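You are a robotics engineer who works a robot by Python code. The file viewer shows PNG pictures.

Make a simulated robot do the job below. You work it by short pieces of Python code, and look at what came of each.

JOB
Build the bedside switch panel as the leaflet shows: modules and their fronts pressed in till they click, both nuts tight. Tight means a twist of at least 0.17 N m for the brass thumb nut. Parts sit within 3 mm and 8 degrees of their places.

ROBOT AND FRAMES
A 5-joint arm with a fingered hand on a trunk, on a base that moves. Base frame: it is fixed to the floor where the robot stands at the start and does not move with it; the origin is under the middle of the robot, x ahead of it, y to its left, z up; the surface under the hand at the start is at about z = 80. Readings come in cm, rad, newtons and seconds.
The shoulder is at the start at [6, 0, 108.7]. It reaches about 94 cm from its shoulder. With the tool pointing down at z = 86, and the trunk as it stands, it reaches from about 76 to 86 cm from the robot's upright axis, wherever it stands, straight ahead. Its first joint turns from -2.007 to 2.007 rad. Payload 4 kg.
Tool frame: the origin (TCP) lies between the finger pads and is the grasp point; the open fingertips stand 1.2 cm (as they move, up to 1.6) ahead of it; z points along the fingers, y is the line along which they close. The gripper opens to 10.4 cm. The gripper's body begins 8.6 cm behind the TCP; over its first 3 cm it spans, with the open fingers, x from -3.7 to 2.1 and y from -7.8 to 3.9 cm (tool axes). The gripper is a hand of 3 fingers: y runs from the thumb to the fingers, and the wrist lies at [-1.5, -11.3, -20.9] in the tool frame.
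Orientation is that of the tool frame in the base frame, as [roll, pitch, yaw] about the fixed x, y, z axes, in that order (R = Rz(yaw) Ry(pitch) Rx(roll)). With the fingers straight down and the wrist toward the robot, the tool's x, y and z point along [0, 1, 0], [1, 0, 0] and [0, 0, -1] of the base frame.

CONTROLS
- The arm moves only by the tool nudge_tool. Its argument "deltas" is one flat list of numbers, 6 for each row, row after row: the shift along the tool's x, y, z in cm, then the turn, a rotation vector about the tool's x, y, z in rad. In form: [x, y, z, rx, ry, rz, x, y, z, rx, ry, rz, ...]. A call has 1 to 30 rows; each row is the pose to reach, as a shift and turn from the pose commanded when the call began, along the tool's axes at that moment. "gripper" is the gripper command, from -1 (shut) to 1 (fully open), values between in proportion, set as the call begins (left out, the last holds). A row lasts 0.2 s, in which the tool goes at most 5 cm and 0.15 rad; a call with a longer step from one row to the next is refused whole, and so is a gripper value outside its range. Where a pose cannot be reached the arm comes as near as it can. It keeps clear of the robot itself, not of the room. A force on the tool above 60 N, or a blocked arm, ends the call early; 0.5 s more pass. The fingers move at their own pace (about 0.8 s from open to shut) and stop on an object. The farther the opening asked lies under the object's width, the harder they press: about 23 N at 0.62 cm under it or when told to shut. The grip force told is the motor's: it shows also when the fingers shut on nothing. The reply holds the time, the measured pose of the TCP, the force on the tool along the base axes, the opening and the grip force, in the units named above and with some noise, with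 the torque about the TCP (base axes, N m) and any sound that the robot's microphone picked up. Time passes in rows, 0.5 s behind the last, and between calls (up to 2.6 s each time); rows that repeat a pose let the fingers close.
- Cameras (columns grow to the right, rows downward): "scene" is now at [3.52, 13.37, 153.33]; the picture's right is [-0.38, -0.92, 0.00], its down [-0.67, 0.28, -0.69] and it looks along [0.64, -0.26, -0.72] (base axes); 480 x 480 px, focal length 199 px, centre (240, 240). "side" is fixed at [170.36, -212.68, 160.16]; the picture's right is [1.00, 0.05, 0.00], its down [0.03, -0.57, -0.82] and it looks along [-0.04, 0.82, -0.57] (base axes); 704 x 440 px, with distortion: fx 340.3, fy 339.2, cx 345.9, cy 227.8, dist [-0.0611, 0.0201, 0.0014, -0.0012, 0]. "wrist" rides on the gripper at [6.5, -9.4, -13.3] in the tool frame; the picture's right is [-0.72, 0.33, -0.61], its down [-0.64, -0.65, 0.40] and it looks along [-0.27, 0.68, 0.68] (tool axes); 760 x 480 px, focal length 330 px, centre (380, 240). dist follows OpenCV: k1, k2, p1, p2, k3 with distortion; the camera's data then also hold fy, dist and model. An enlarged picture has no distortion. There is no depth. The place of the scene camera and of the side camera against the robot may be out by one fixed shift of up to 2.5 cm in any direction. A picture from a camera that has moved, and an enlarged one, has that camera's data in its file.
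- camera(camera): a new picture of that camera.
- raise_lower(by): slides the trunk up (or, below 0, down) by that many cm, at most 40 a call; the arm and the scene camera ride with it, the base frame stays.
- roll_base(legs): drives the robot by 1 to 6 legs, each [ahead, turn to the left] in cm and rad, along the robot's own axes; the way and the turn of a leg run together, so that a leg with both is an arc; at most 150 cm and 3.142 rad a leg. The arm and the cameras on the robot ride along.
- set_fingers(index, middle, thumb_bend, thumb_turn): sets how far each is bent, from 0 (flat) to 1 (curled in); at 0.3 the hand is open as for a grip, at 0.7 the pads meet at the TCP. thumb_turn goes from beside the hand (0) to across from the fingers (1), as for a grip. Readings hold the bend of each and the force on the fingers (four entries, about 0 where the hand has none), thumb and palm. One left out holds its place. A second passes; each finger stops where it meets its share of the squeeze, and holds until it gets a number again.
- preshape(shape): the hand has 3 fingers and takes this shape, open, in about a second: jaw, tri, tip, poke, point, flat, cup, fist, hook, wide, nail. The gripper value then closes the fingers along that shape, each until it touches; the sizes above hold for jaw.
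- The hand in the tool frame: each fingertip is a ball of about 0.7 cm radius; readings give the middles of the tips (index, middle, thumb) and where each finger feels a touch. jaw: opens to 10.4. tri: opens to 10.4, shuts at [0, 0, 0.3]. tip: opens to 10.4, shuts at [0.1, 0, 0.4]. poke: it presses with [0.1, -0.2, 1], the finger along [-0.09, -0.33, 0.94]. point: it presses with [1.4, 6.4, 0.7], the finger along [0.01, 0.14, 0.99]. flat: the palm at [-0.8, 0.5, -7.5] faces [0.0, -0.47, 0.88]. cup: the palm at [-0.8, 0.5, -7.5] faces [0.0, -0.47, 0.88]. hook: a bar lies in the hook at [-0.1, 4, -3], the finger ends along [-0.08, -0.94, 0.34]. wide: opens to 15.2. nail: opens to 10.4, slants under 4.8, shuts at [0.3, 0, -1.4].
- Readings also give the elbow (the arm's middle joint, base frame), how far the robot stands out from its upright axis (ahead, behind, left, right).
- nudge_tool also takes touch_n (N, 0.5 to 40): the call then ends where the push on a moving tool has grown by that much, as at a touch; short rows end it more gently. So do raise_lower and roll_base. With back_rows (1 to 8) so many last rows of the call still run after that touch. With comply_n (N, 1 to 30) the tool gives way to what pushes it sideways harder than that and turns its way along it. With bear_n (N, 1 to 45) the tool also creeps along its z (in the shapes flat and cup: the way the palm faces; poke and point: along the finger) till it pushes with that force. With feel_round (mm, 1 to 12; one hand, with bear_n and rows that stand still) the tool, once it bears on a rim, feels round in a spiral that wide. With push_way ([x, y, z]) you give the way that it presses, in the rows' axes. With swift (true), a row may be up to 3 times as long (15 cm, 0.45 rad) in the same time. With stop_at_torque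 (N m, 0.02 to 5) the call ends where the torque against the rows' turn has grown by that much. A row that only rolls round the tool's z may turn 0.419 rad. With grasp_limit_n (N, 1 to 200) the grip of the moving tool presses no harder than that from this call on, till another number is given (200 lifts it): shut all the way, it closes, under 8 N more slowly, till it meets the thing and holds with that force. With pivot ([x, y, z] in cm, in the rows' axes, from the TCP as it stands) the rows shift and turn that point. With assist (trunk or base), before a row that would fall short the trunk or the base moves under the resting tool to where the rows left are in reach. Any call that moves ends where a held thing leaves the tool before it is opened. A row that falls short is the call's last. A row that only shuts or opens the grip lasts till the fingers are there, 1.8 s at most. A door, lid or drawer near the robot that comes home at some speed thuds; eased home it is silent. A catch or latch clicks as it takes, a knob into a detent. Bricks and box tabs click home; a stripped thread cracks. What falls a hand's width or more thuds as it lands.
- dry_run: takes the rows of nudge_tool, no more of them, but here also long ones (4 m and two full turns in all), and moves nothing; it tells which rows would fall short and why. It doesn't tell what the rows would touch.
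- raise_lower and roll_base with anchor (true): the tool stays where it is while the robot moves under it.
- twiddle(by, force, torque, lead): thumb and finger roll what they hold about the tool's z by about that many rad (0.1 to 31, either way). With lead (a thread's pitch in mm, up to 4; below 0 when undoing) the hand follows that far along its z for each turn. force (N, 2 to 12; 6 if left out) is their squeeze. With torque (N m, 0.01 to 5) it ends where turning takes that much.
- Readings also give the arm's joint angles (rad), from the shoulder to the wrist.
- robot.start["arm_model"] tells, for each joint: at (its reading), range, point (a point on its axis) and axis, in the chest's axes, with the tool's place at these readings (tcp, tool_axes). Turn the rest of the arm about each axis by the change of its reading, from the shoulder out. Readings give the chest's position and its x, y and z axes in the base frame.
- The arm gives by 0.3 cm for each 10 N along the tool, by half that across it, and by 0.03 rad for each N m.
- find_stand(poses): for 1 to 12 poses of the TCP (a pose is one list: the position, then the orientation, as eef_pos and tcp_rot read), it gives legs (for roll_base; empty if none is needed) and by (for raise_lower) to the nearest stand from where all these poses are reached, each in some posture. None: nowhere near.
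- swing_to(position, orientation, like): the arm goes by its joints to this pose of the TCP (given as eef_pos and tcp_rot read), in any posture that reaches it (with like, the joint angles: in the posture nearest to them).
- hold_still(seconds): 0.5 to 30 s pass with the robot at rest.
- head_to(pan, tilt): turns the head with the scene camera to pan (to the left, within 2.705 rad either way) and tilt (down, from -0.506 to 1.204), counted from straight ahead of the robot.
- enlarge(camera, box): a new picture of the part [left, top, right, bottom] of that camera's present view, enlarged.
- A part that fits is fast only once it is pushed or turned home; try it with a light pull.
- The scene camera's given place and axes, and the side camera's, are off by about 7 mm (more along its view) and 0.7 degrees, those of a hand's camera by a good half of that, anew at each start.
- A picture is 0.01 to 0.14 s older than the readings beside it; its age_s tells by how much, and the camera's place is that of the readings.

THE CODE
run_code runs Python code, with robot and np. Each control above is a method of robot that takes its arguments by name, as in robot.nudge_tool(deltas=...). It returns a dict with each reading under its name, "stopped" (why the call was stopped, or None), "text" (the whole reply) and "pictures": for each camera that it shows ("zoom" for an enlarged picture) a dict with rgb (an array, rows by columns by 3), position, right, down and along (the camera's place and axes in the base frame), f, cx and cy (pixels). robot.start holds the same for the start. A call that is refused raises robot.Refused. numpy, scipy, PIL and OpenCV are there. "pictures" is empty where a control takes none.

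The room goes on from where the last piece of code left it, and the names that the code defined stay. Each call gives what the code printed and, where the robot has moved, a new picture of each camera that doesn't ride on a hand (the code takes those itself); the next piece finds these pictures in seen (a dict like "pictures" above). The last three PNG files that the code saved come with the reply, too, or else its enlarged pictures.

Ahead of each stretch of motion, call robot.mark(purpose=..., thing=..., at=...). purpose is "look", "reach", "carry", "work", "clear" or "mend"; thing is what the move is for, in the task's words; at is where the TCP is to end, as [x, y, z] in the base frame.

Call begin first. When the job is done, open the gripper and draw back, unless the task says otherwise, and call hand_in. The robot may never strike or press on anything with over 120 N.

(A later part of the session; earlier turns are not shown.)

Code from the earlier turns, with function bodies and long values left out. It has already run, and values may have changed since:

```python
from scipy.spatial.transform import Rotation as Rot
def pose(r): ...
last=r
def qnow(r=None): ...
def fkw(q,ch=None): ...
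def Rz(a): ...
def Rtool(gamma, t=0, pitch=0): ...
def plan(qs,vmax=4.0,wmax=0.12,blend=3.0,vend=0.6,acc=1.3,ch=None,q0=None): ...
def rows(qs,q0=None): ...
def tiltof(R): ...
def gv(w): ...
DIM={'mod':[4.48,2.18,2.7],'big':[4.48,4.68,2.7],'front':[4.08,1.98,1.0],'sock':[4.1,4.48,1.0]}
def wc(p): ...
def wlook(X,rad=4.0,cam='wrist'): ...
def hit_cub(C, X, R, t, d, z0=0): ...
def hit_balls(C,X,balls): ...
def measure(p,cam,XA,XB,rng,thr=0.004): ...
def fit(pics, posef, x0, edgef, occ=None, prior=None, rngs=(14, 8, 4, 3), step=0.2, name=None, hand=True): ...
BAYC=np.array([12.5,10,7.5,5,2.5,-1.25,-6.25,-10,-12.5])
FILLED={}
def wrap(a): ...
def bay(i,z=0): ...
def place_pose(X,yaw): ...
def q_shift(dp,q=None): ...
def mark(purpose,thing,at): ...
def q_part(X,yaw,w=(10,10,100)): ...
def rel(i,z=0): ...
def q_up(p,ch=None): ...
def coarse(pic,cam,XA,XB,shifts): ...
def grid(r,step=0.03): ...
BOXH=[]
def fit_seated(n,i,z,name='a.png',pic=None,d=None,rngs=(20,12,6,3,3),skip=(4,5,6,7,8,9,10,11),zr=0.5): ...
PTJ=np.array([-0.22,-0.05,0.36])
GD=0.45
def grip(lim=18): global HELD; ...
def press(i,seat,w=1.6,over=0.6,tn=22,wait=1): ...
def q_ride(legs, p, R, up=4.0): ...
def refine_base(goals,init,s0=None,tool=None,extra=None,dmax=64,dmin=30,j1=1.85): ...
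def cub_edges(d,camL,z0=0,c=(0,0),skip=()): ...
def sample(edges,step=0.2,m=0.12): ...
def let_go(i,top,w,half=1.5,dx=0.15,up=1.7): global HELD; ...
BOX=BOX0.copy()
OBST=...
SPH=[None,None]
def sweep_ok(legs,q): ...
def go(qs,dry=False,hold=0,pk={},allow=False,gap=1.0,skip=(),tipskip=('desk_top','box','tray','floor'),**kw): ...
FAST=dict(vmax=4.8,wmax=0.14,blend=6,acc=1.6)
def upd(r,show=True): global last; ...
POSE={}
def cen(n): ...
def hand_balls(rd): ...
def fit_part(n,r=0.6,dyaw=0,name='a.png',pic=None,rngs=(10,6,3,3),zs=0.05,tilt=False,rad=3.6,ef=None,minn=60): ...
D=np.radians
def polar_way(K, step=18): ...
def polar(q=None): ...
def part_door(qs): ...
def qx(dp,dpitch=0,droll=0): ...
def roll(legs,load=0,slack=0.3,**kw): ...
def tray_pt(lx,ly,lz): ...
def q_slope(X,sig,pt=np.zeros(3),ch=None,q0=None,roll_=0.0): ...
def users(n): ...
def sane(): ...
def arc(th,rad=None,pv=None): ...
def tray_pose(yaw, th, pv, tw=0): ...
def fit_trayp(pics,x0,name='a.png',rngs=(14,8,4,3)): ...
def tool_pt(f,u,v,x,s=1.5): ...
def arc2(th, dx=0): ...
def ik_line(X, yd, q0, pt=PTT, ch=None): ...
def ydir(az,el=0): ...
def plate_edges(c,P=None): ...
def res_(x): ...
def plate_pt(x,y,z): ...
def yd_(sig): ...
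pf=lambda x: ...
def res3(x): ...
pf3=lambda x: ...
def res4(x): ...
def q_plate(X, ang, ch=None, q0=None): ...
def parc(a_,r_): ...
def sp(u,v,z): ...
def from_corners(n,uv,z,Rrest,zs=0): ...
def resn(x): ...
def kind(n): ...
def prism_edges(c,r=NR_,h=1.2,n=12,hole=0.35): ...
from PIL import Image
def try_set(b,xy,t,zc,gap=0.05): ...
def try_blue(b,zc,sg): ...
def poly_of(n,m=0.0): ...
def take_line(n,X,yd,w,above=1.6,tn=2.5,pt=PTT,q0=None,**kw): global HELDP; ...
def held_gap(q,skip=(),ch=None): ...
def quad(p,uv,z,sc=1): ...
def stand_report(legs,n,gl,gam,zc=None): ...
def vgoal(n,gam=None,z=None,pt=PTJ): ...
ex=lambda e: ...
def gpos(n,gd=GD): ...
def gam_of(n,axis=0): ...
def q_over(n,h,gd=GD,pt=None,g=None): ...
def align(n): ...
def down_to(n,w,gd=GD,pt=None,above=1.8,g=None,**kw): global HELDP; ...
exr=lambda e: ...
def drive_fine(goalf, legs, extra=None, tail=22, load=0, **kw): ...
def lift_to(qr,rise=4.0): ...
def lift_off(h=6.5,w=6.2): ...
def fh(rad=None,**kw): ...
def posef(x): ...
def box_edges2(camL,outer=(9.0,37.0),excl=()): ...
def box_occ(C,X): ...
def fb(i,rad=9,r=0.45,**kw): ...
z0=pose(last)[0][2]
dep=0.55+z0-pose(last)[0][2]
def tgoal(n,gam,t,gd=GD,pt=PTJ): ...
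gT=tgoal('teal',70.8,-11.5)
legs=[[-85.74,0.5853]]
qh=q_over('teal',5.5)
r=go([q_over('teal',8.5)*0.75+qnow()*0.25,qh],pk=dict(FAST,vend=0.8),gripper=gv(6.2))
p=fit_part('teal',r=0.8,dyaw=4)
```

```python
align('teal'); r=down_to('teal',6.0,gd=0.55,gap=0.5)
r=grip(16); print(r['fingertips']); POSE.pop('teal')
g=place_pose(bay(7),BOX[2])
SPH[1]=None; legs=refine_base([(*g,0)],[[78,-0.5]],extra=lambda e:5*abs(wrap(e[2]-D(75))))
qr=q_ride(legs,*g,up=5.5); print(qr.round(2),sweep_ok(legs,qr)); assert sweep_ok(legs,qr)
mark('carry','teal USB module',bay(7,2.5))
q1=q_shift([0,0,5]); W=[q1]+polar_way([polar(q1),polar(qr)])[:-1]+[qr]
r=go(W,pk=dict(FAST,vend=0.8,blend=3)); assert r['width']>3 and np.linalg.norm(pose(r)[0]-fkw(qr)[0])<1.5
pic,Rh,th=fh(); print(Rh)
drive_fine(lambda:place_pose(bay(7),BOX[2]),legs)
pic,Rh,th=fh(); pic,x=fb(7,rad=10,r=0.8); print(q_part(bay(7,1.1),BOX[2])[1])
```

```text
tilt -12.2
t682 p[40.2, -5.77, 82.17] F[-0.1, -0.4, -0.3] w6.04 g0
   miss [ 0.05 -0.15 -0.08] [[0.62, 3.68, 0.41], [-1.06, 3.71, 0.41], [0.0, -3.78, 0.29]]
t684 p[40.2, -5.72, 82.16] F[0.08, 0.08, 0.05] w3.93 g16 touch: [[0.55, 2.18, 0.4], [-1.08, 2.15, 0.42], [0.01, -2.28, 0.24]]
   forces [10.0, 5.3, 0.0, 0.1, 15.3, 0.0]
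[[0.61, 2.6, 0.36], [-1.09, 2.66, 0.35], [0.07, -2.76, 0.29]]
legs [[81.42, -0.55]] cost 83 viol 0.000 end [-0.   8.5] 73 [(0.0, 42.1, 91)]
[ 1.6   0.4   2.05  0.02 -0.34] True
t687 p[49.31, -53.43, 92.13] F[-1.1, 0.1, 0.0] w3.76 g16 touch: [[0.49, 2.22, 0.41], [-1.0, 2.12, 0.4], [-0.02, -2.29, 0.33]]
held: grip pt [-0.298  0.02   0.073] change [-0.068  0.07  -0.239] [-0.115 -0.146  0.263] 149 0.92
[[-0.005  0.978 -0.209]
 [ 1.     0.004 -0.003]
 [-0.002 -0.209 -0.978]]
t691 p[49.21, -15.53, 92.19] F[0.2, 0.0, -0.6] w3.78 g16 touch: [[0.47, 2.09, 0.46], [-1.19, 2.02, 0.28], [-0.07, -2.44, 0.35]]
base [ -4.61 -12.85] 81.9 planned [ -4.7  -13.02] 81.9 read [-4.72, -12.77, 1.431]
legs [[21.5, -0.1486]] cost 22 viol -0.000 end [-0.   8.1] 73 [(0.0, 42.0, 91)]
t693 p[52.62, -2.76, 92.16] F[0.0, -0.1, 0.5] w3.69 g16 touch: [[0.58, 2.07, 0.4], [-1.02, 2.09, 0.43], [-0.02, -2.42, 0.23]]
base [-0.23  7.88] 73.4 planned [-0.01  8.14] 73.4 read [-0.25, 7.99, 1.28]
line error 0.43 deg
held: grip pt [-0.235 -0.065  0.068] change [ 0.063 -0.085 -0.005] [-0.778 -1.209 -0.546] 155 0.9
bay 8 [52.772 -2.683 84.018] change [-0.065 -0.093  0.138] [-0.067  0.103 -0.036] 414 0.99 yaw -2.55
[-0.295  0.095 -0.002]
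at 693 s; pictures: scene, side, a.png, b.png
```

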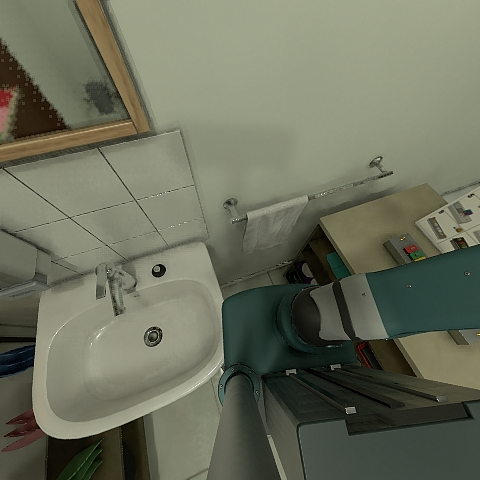

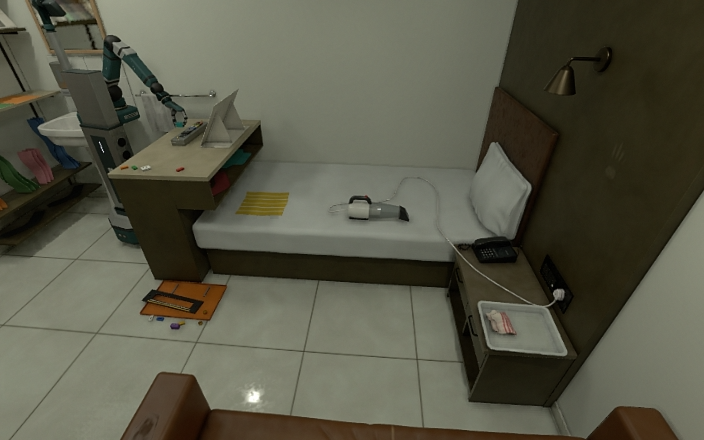

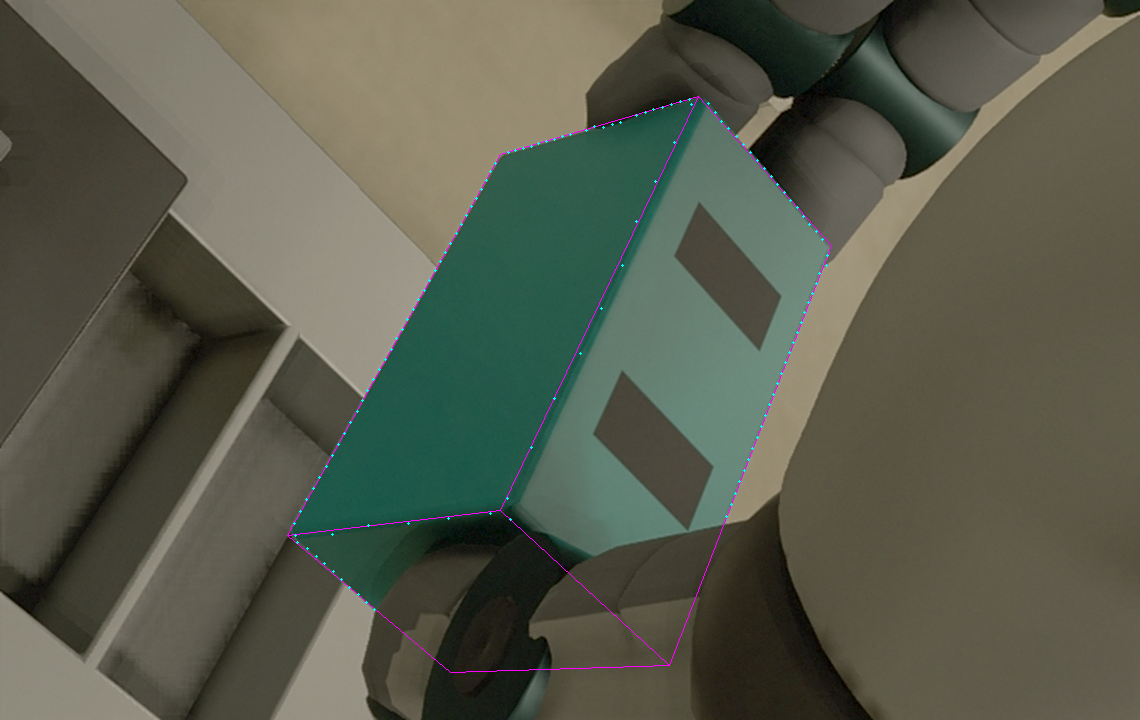

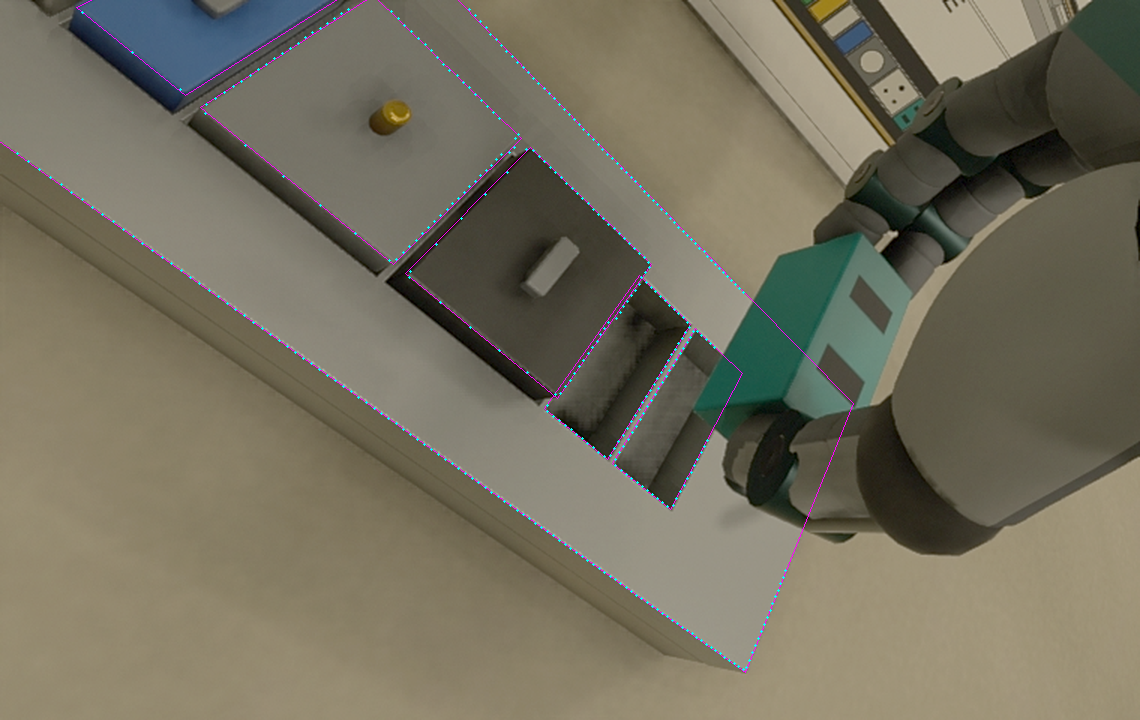

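```python
def to_mouth(i,base=0,h=0.6,w=(10,10,100),yaw=None):
    yaw=BOX[2] if yaw is None else yaw
    qa,er=q_part(bay(i,base+3.2),yaw,w); qb,_=q_part(bay(i,base+h+1.1),yaw,w); qc,_=q_part(bay(i,base+h),yaw,w); print('orientation error',er); assert np.abs(er).max()<3
    return go([qa,qb,qc],pk=dict(vmax=3,vend=0.3,acc=0.5,blend=1.0),hold=1,skip=('box',))
r=to_mouth(7)
pic,Rh,th=fh(); pic,x=fb(7,rad=8); print(rel(7))
```

```text
orientation error [-0.295  0.095 -0.002]
t694 p[52.86, -2.36, 86.91] F[-0.3, -0.8, -0.3] w3.69 g16 touch: [[0.63, 2.07, 0.43], [-1.01, 2.07, 0.36], [0.03, -2.41, 0.34]]
held: grip pt [-0.222 -0.088  0.047] change [ 0.013 -0.023 -0.021] [-0.239 -0.311  0.045] 151 0.87
bay 8 [52.797 -2.599 83.884] change [ 0.025  0.084 -0.134] [ 0.021 -0.014  0.035] 240 0.99 yaw -2.52
(array([-0.018, -0.022,  0.725]), array([-0.94 , -0.464,  0.131]))
at 694 s; pictures: scene, side, a.png, b.png
```

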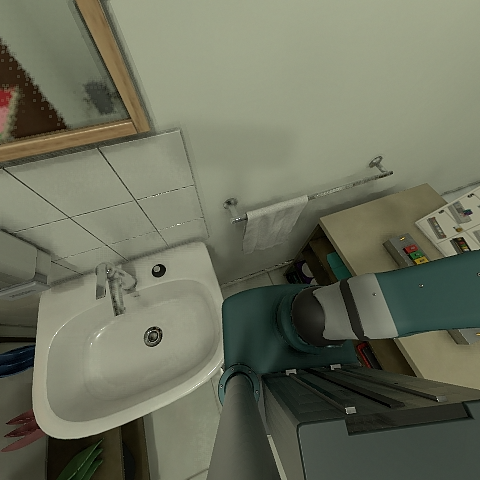

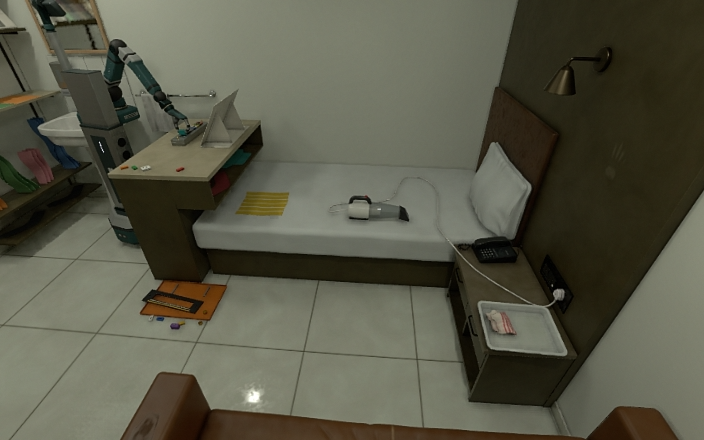

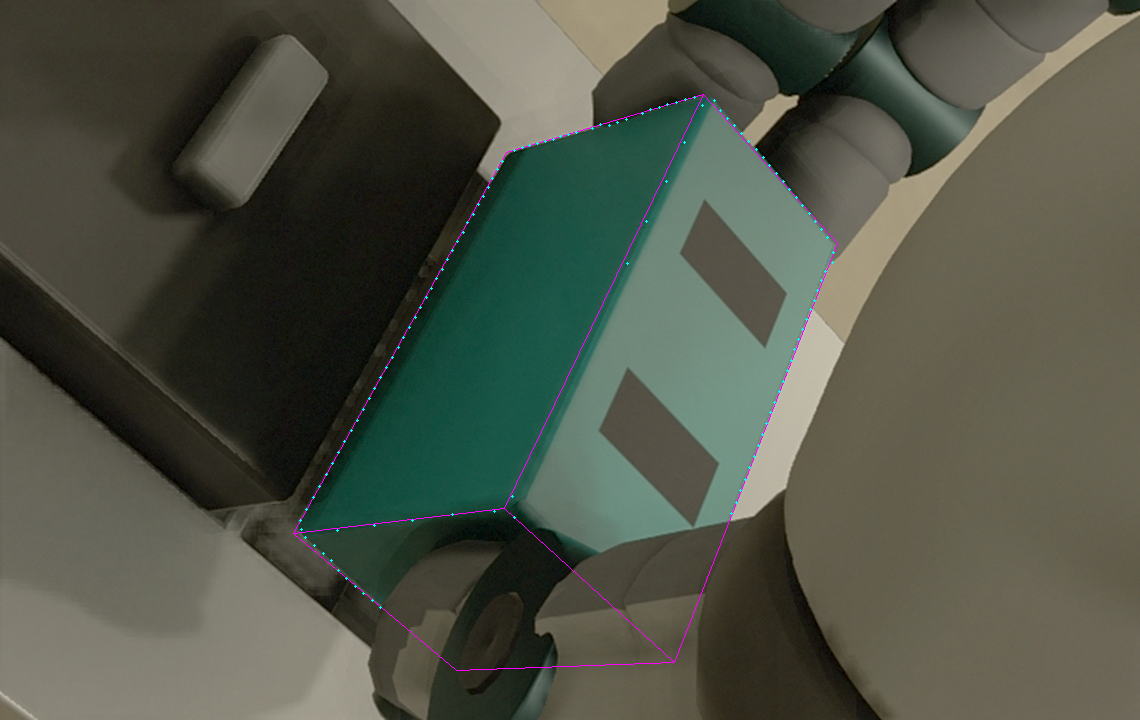

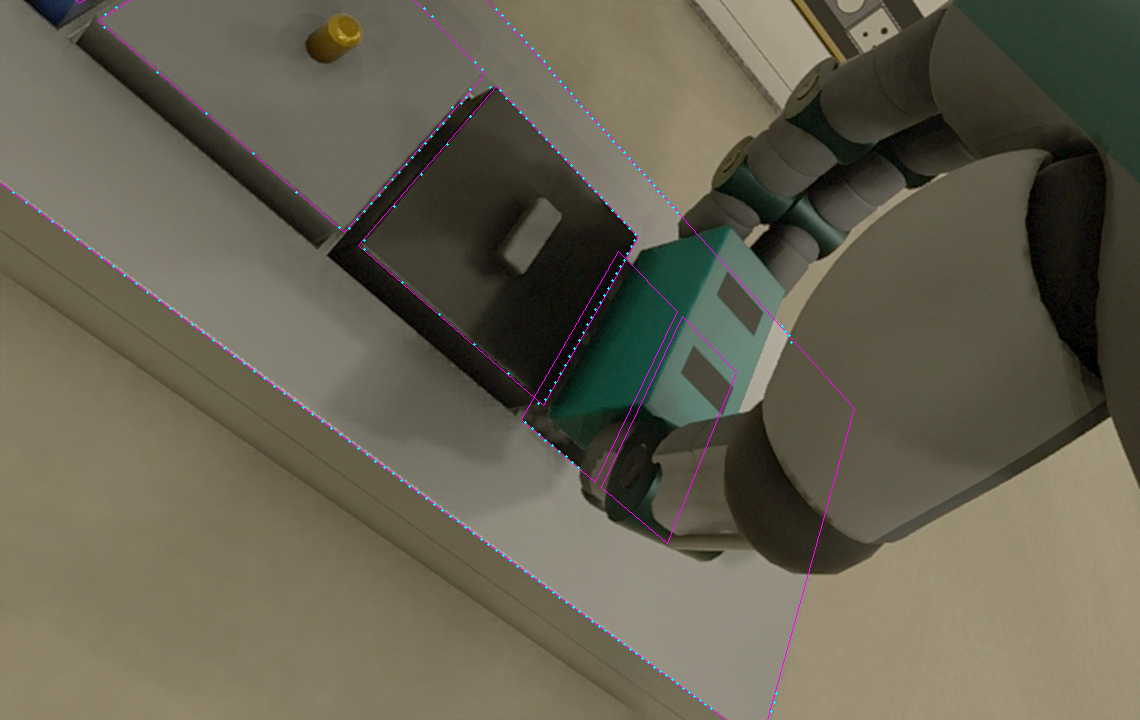

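```python
def insert2(i,depth=1.0,base=0,tn=8,bias=(0.05,0.0),gain=0.95):
    d,_=rel(i,base); corr=Rz(BOX[2])@np.array([bias[0]-d[0]*gain,bias[1]-d[1]*gain,0]); dz=d[2]+depth; z0=pose(last)[0][2]; pk=dict(vmax=0.35,vend=0.2,acc=0.3,blend=0.1)
    r=go([q_shift(corr+[0,0,-min(0.3,d[2]*0.5)]),q_shift(corr+[0,0,-dz])],touch_n=tn,pk=pk,skip=('box',)); got=z0-pose(last)[0][2]-d[2]; print('   in by %.2f'%got)
    if r['stopped'] and 0.3<got<depth-0.25 and np.linalg.norm(r['contact_force'])<3:
        r=go([q_shift([0,0,got-depth])],touch_n=tn,pk=pk,skip=('box',)); got=z0-pose(last)[0][2]-d[2]; print('   in by %.2f'%got)
    return got
mark('work','teal USB module',bay(7,1.4))
dep=insert2(7,depth=0.9)
assert dep>0.65
r=let_go(7,2.8-dep,5.6)
r=press(7,0.95); print(r.get('heard'),r['stopped'])
```

```text
t696 p[53.09, -2.4, 85.3] F[1.4, -1.7, 4.4] w3.65 g16 touch: [[0.64, 2.14, 0.52], [-1.18, 2.04, 0.43], [0.09, -2.39, 0.28]]
   in by 0.88
t698 p[52.85, -2.03, 87.4] F[-0.3, -0.6, 0.3] w5.71 g0
t701 p[53.07, -2.0, 86.56] F[3.1, 0.1, 2.9] w1.42 g5 touch: [None, [-1.11, 1.26, 1.03], None] stopped: stopped in row 9: the force on the tool changed by as much as was asked; the commanded pose now lies on the ro
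   forces [0.0, 3.9, 0.1, 0.0, 0.0, 0.0]
None stopped in row 9: the force on the tool changed by as much as was asked; the commanded pose now lies on the row's line, as far along as the tool got
at 701 s; pictures: scene, side
```

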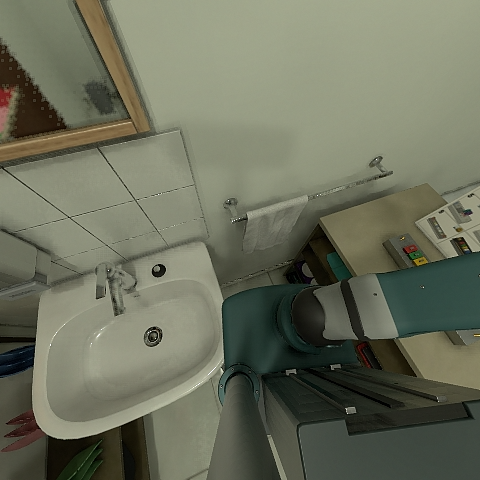

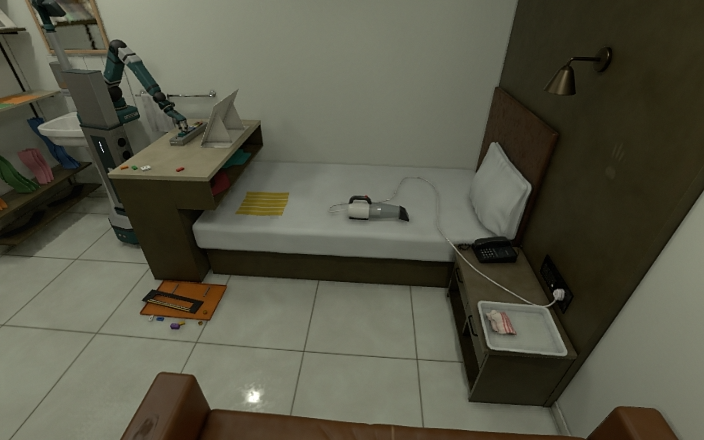

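```python
print(last['fingertips'],last['touch']); p_,R_=pose(last)
for t_ in last['fingertips']: print(Rz(BOX[2]).T@(p_+R_@t_-bay(7)))
p=wlook(bay(7,1.3),4.5); Image.fromarray(np.clip((p['rgb']/255.)**0.7*255*1.1,0,255).astype(np.uint8)).resize((1140,720)).save('c.png')
p=wlook(bay(7,1.3),7,'side'); Image.fromarray(p['rgb']).resize((1056,660)).save('b.png')
```

```text
[[0.61, 1.13, 0.27], [-1.04, 1.63, 0.39], [0.01, -1.03, 0.18]] [None, [-1.11, 1.26, 1.03], None]
[1.502 0.886 2.408]
[ 1.528 -0.838  2.289]
[-0.74   0.904  2.495]
at 701 s; pictures: c.png, b.png
```

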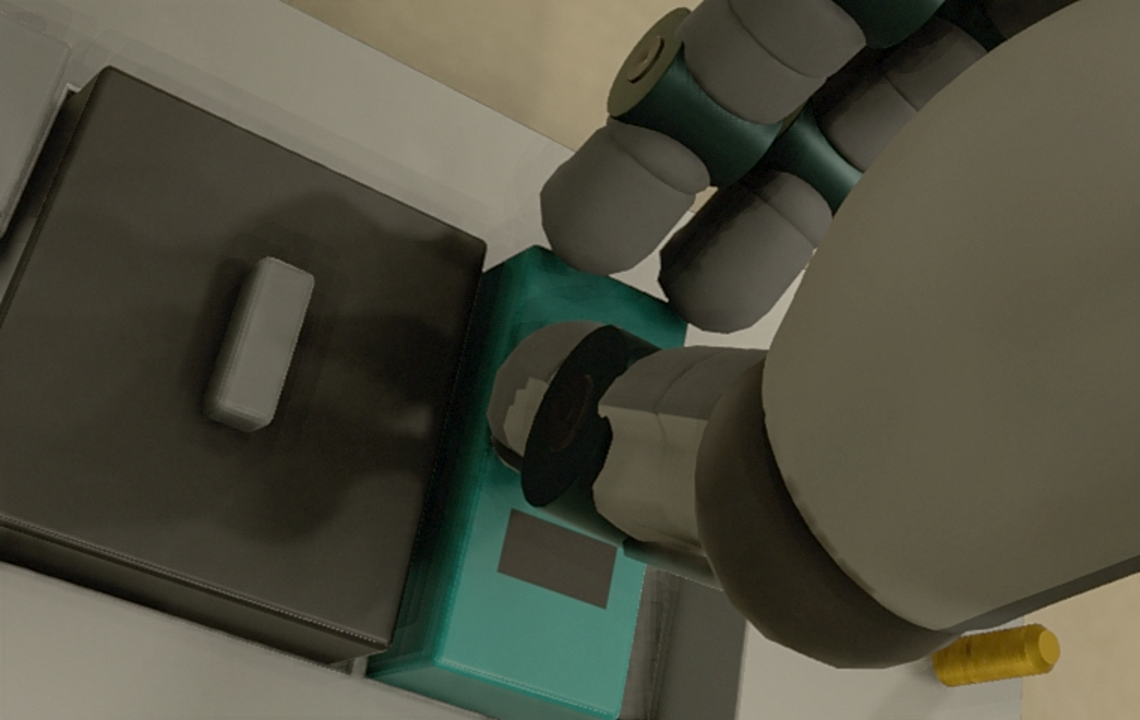

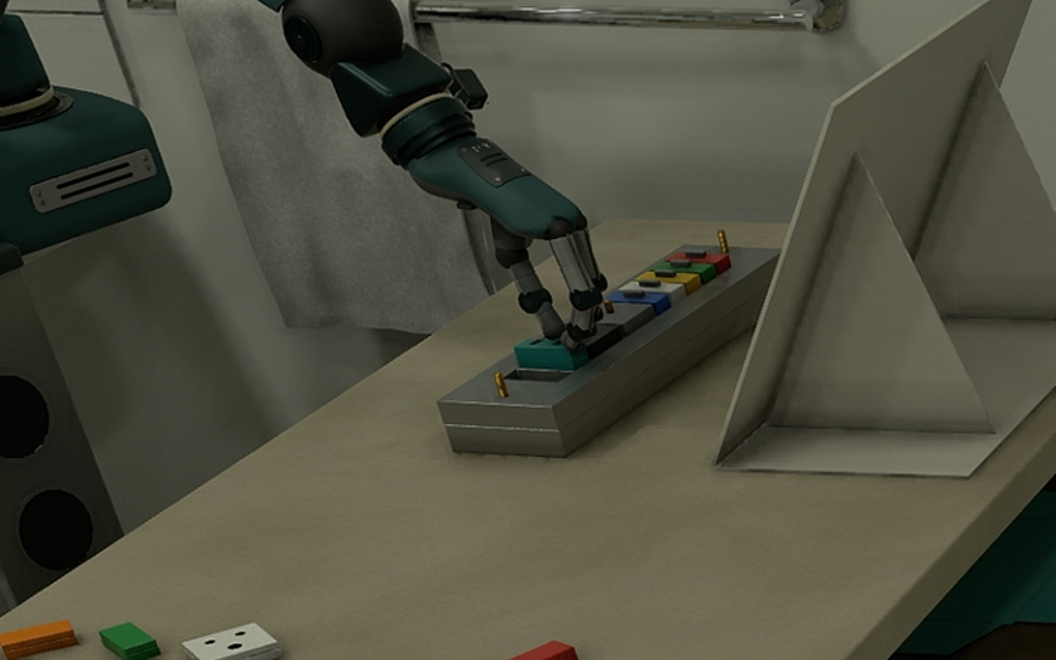

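```python
pic,x=fb(7,rad=8)
pic=wlook(bay(7,1.3),4.0); cam=wc(pic); Rb=Rz(BOX[2]); d=DIM['mod']
def posef(x): return Rb@Rot.from_rotvec([x[3],x[4],x[5]]).as_matrix(),bay(7,1.55)+Rb@x[:3]
occ=lambda C,X:((X[:,2]<BOX[3]+0.15)|hit_cub(C,X,Rb,bay(6),[4.5,4.7,1.0]))
x,info=fit([(pic,cam)],posef,np.zeros(6),lambda c:cub_edges(d,c,z0=-2.8),occ=occ,prior=lambda x:np.repeat(np.r_[x[:2]/0.1,x[3:]/0.05],2),rngs=(25,14,8,4,3),name='a.png',step=0.1)
print(x[:3].round(2),np.degrees(x[3:]).round(1),info['n'],info['inl'])
```

```text
bay 8 [52.21 -2.89 83.81] change [-0.587 -0.291 -0.073] [-0.007  0.    -1.119] 123 0.91 yaw -3.64
[-0.14  0.01 -0.25] [-2.  -2.4  8.7] 24 0.79
at 701 s; pictures: b.png, a.png
```

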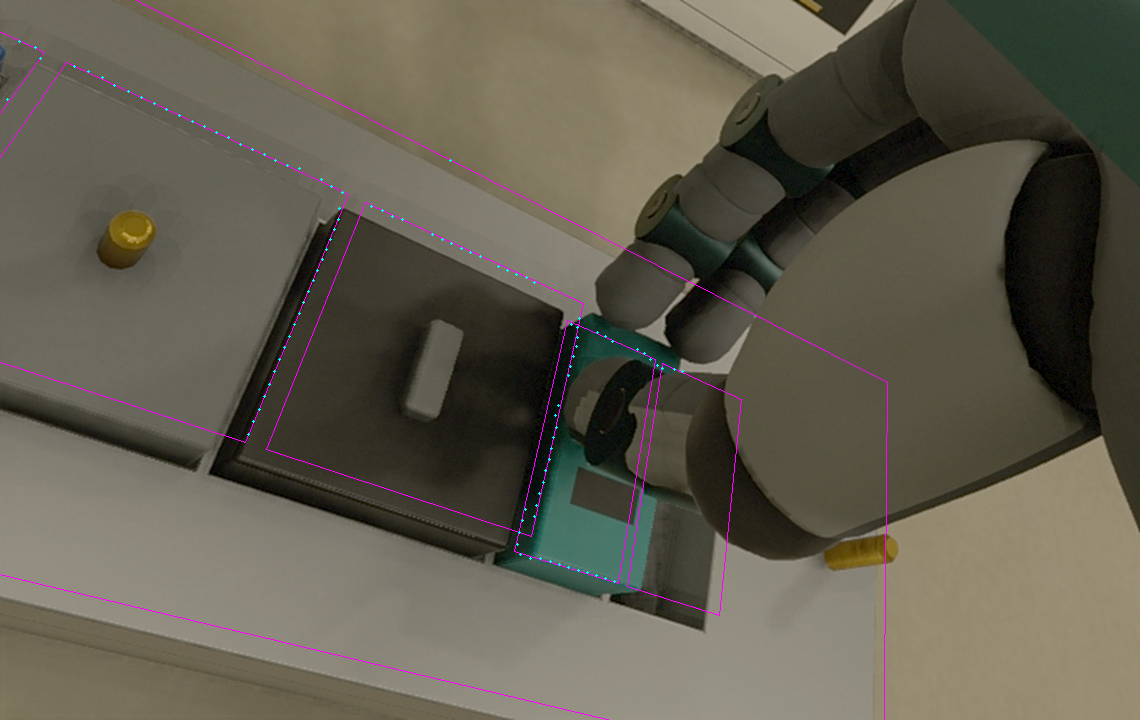

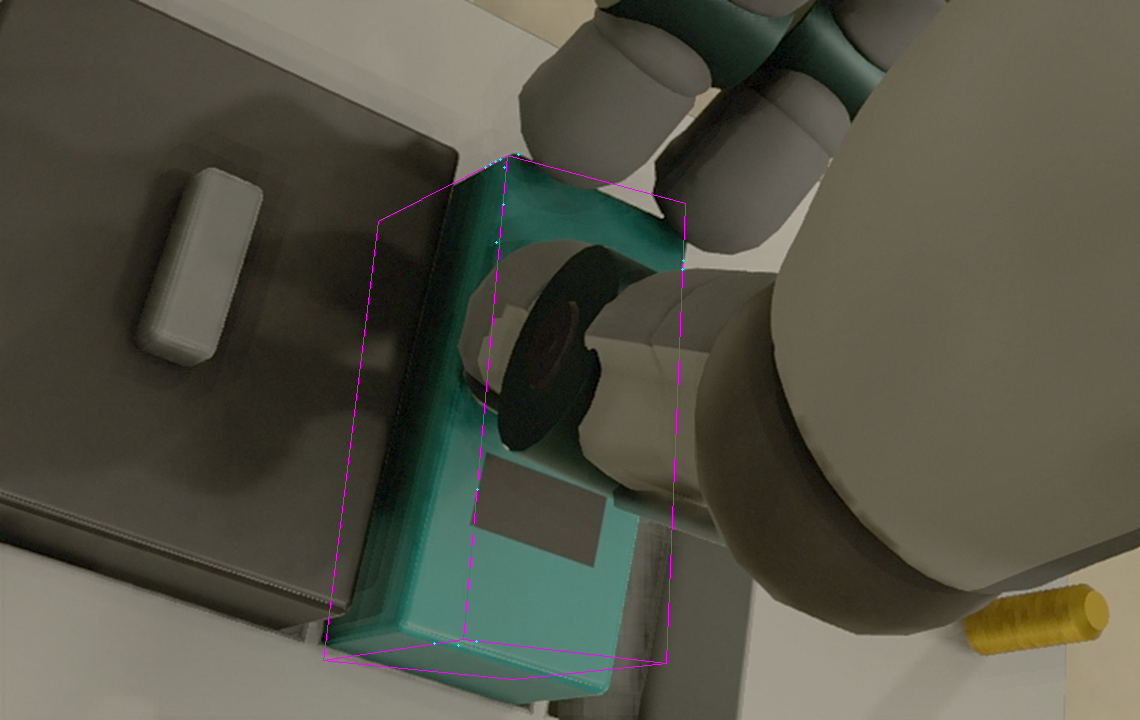

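```python
BOX=BOXH.pop()
def fb_wide(i,rad=9,r=1.6,dy=4):
    global BOX
    pic=wlook(bay(i),rad); cam=wc(pic); B0=BOX.copy(); best=None
    for a in np.radians(np.arange(-dy,dy+.1,1.0)):
        BOX=B0.copy(); c=bay(i); yaw=B0[2]+a; t=c-Rz(yaw)@np.array([0,BAYC[i],0]); BOX=np.array([t[0],t[1],yaw,t[2]])
        R=Rz(yaw); A,B=sample(box_edges2(R.T@(cam['position']-t))); XA,XB=A@R.T+t,B@R.T+t; ok=~box_occ(cam['position'],XA)&~hit_balls(cam['position'],XA,hand_balls(pic['read']))
        s=coarse(pic,cam,XA[ok],XB[ok],grid(r,0.05)); uv,n,k=measure(pic,cam,XA[ok]+s,XB[ok]+s,3)
        if best is None or k.sum()>best[0]: best=(k.sum(),BOX+[s[0],s[1],0,0])
    BOX=best[1]; print(best); return fb(i,pic=pic,r=0.15)
pic,x=fb_wide(7); print(BOX,np.degrees(BOX[2]))
pic=wlook(bay(7,1.3),4.0); cam=wc(pic); Rb=Rz(BOX[2]); d=DIM['mod']
x,info=fit([(pic,cam)],posef,np.zeros(6),lambda c:cub_edges(d,c,z0=-2.8),occ=occ,prior=lambda x:np.repeat(np.r_[x[:2]/0.1,x[3:]/0.05],2),rngs=(25,14,8,4,3),name='a.png',step=0.1)
print(x[:3].round(2),np.degrees(x[3:]).round(1),info['n'],info['inl'])
for t_ in last['fingertips']: print(Rz(BOX[2]).T@(p_+R_@t_-bay(7)))
```

```text
(np.int64(270), array([52.561,  7.482, -0.061, 83.884]))
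bay 8 [51.918 -2.472 83.787] change [-0.029  0.028 -0.097] [ 0.018 -0.007 -0.714] 282 0.98 yaw -4.23
[52.656  7.501 -0.074 83.787] -4.233970628533585
[-0.08  0.01  0.  ] [-3.6 -2.   0.9] 57 0.96
[2.36  0.868 2.505]
[ 2.438 -0.854  2.386]
[0.119 0.819 2.592]
at 701 s; pictures: b.png, a.png
```

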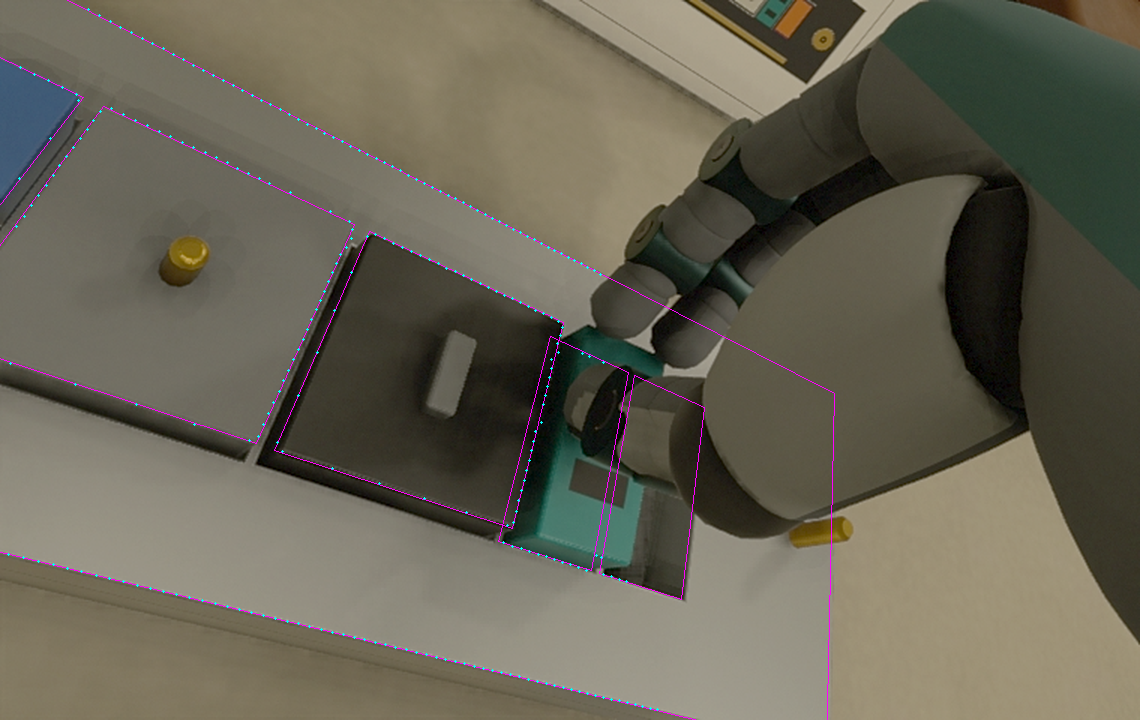

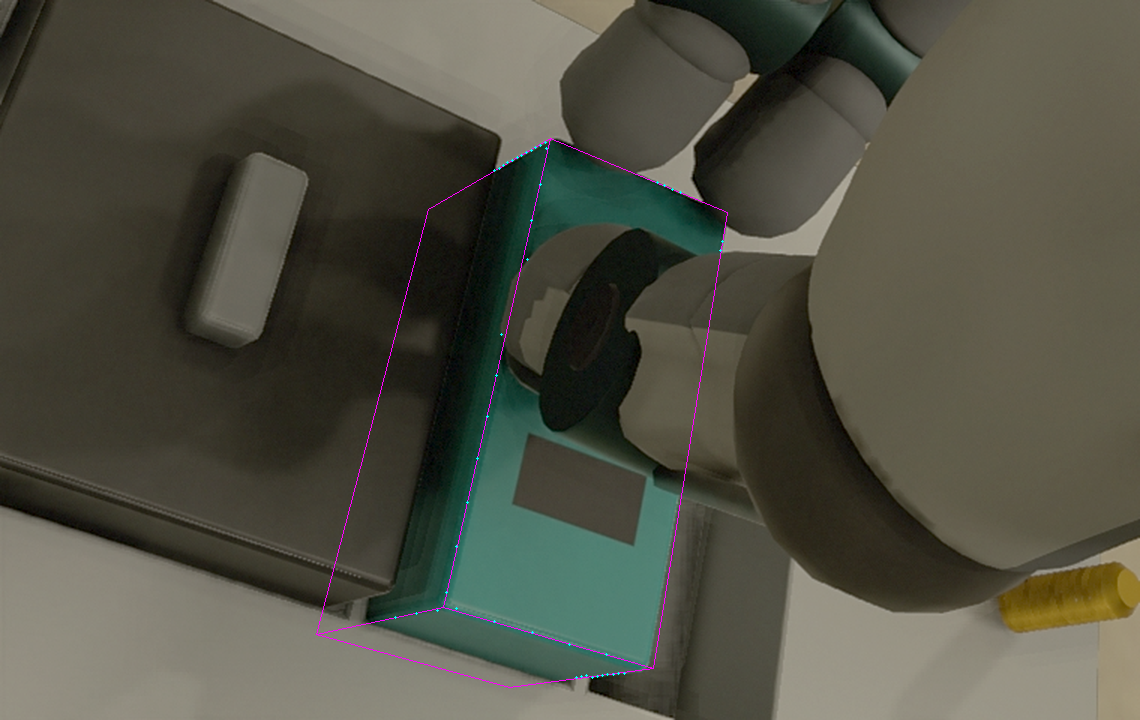

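```python
mark('mend','teal USB module',bay(7,2.2))
Xp=bay(7,1.55+1.2+0.6)+Rz(BOX[2])@np.array([0.1,-0.12,0]); qp=q_up(Xp)
r=go([q_shift([0.1,0,0.7]),qp],gripper=gv(1.0),pk=dict(vmax=0.6,vend=0.4,acc=0.3,blend=0.2),hold=1,skip=('box',))
p_,R_=pose(last); print([ (Rz(BOX[2]).T@(p_+R_@t_-bay(7))).round(2) for t_ in last['fingertips']])
pic,x=fb(7,rad=8)
print([ (Rz(BOX[2]).T@(p_+R_@t_-bay(7))).round(2) for t_ in last['fingertips']])
```

```text
t703 p[51.83, -2.62, 87.17] F[-0.1, -0.4, -0.7] w0.82 g0
[array([1.26, 0.13, 2.97]), array([ 0.78, -1.56,  2.99]), array([-1.28,  0.16,  3.12])]
bay 8 [51.762 -2.51  83.879] change [-0.156 -0.038  0.093] [ 0.04  -0.003 -0.402] 261 0.94 yaw -4.64
[array([1.41, 0.19, 2.88]), array([ 0.94, -1.51,  2.9 ]), array([-1.13,  0.2 ,  3.03])]
at 703 s; pictures: scene, side, b.png
```

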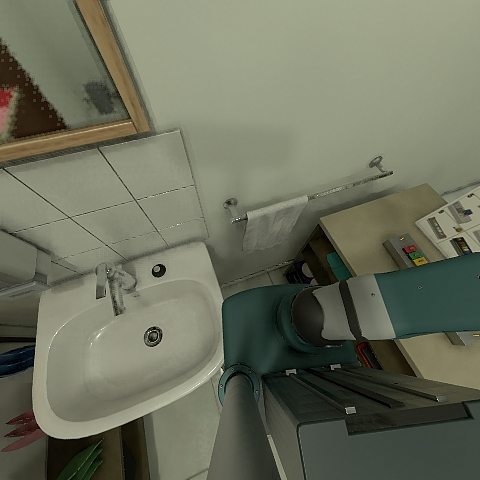

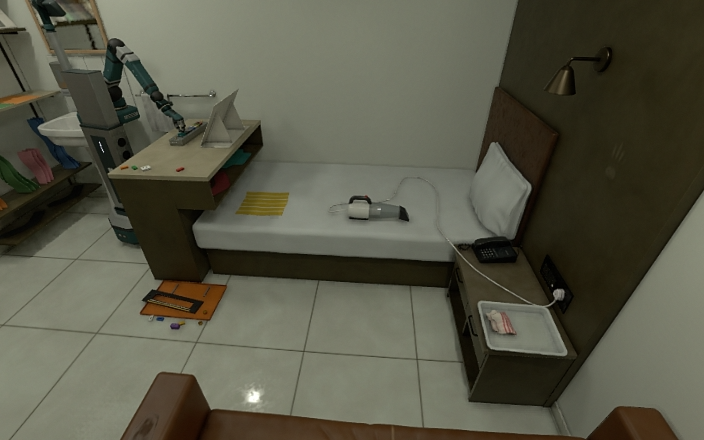

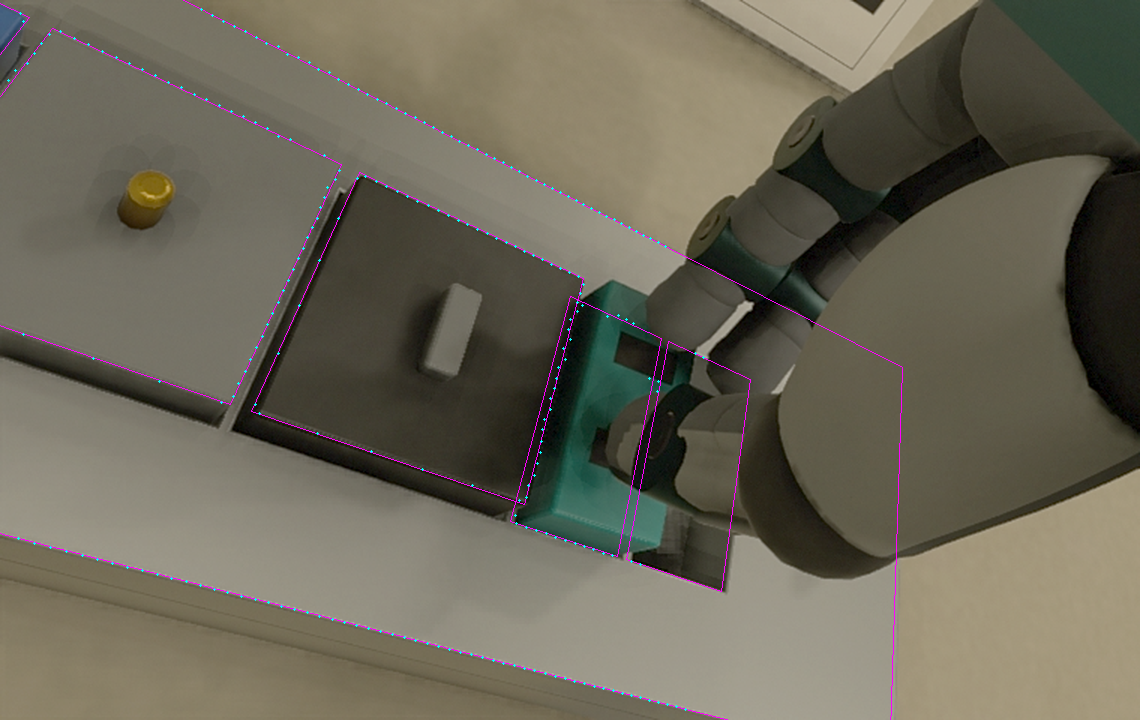

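```python
mark('work','teal USB module',bay(7,2.1))
def press2(seat,over=0.6,tn=24):
    dz=pose(last)[0][2]-(BOX[3]+seat+1.11-over)
    r=upd(robot.nudge_tool(deltas=rows(plan([q_shift([0,0,-dz])],vmax=0.3,vend=0.2,acc=0.25)),touch_n=tn)); print('   forces',r['finger forces'],'heard',r.get('heard')); return r
r=press2(1.0)
p_,R_=pose(last); print([ (Rz(BOX[2]).T@(p_+R_@t_-bay(7))).round(2) for t_ in last['fingertips']])
p=wlook(bay(7,1.0),4.5); Image.fromarray(np.clip((p['rgb']/255.)**0.7*255*1.1,0,255).astype(np.uint8)).resize((1140,720)).save('c.png')
```

```text
t704 p[51.9, -2.7, 86.16] F[-1.1, -2.0, 17.1] w1.08 g0 touch: [[0.91, 1.23, 1.19], None, [0.3, -1.57, 1.14]] heard: snap
   forces [6.2, 0.1, 0.0, 0.0, 10.8, 0.0] heard snap
[array([1.34, 0.18, 1.85]), array([ 1.01, -1.58,  1.89]), array([-1.14,  0.12,  1.94])]
at 705 s; pictures: scene, side, c.png
```

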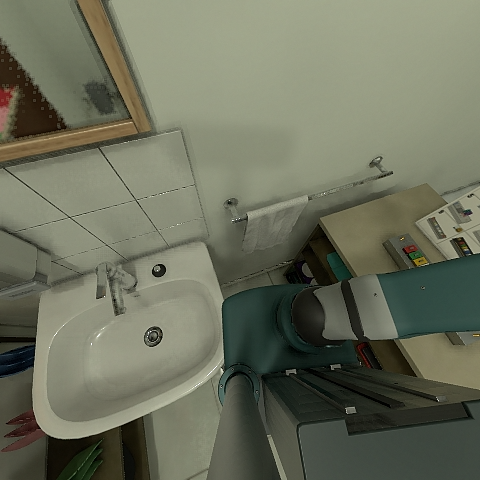

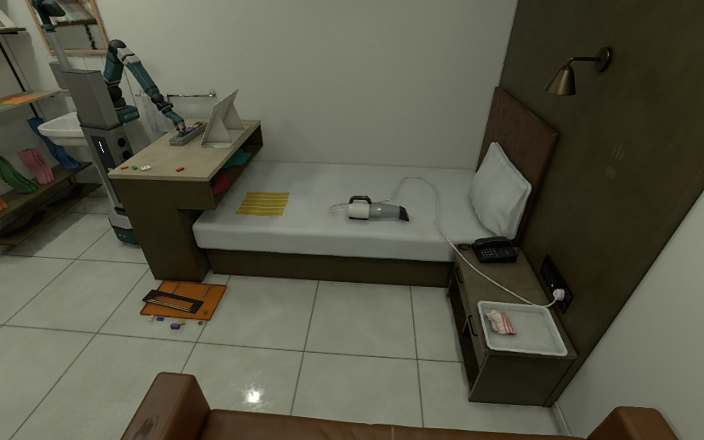

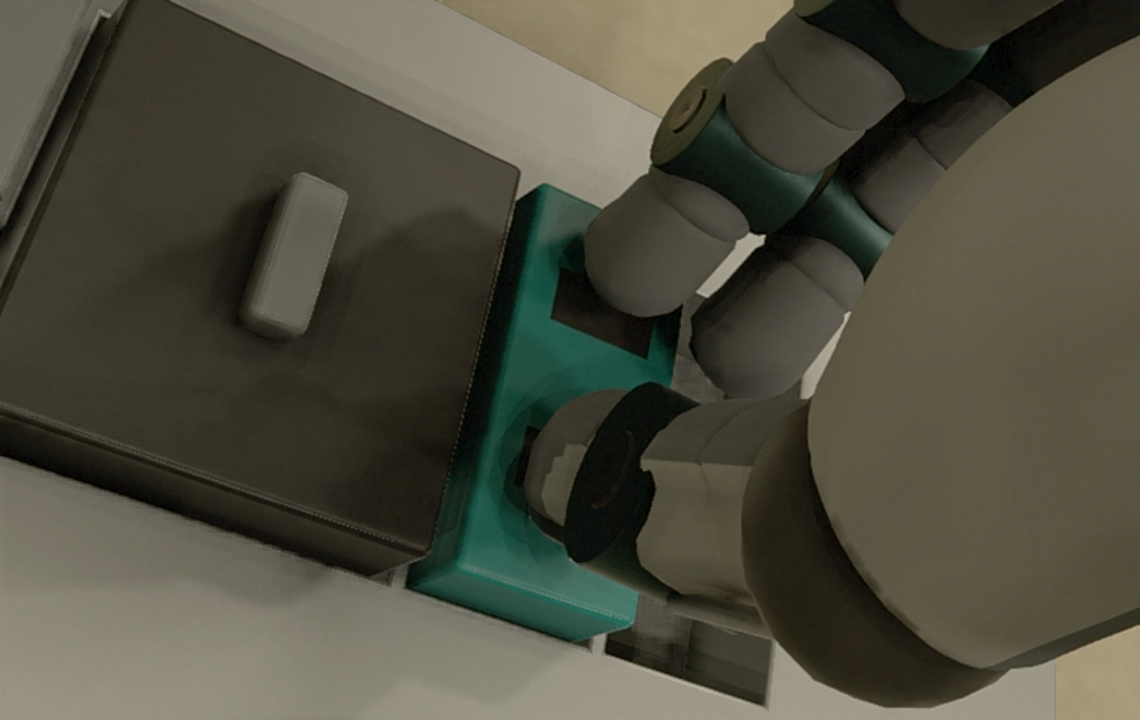

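```python
FILLED[7]=('teal',1.0); mark('clear','teal USB module',pose(last)[0]+[0,0,6])
r=lift_off(7)
pic,x=fb(7,rad=9,r=0.6); z=fit_seated('teal',7,1.0); z=fit_seated('black',6,1.0,name=None); print(BOX,np.degrees(BOX[2]))
def upd_box(top=86.1): OBST['box']=([tuple((Rz(BOX[2])@[sx*4.5,sy*18.6,0])[:2]+BOX[:2]) for sx,sy in((1,1),(-1,1),(-1,-1),(1,-1))],80,top)
upd_box()
gP=vgoal('purple',10.2)
for init in ([[-115,0.5]],[[-50,0.4],[-65,0.1]]):
    SPH[1]=None; l=refine_base([(*gP,0.02)],init,tool=qnow(),dmax=50,dmin=38)
```

```text
t706 p[51.69, -2.51, 92.28] F[0.3, -0.3, 0.0] w6.35 g0
Traceback (most recent call last):
  File "code277", line 2, in <module>
    r=lift_off(7)
  File "code244", line 3, in lift_off
    assert np.linalg.norm(pose(r)[0]-pe)<0.8,'lift cut short'; assert not r['stopped']; return r
           ^^^^^^^^^^^^^^^^^^^^^^^^^^^^^^^^^
AssertionError: lift cut short
at 706 s; pictures: scene, side
```

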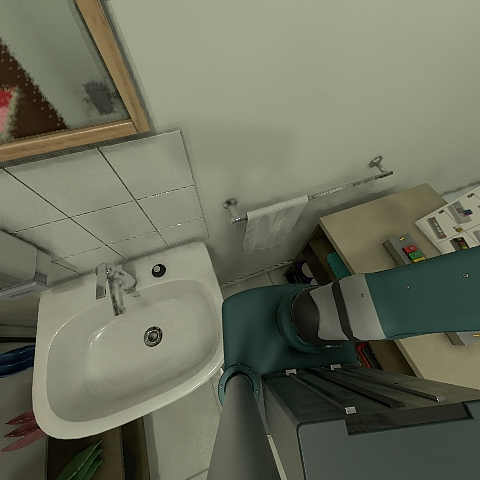

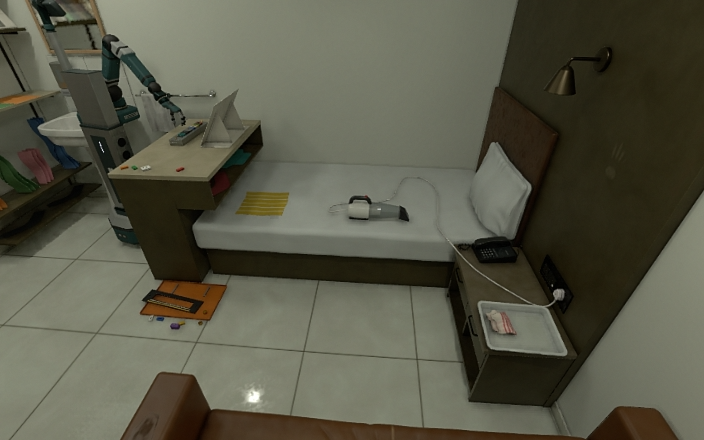

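```python
def lift_off(h=7,w=6.2):
    qe=q_shift([0,0,h]); pe=fkw(qe)[0]; r=go([q_shift([0,0,1.0]),qe],gripper=gv(w),pk=dict(vmax=3,vend=1.2,acc=0.8),gap=-9,skip=('box',))
    assert np.linalg.norm(pose(r)[0]-pe)<1.4,'lift cut short'; assert not r['stopped']; return r
pic,x=fb(7,rad=9,r=0.6); z=fit_seated('teal',7,1.0); z=fit_seated('black',6,1.0,name=None); print(BOX,np.degrees(BOX[2]))
def upd_box(top=86.1): OBST['box']=([tuple((Rz(BOX[2])@[sx*4.5,sy*18.6,0])[:2]+BOX[:2]) for sx,sy in((1,1),(-1,1),(-1,-1),(1,-1))],80,top)
upd_box()
gP=vgoal('purple',10.2)
for init in ([[-115,0.5]],[[-50,0.4],[-65,0.1]]):
    SPH[1]=None; l=refine_base([(*gP,0.02)],init,tool=qnow(),dmax=50,dmin=38)
```

```text
bay 8 [51.708 -2.406 83.847] change [-0.053  0.104 -0.032] [0.002 0.1   0.101] 376 0.93 yaw -4.54
teal top above box 0.99 side offset 0.01 yaw 0.2 70 0.84
black top above box 0.99 side offset 0.01 yaw 0.1 95 0.81
[52.499  7.563 -0.079 83.847] -4.5354061984102225
legs [[-116.9, 0.712]] cost 119 viol 0.000 end [   7.2 -106.1] 114 [(-1.2, 50.0, 105)]
legs [[-48.33, 0.3328], [-68.16, 0.301]] cost 118 viol -0.000 end [   6.8 -106.3] 110 [(-1.1, 50.0, 101)]
at 706 s; pictures: b.png, a.png
```

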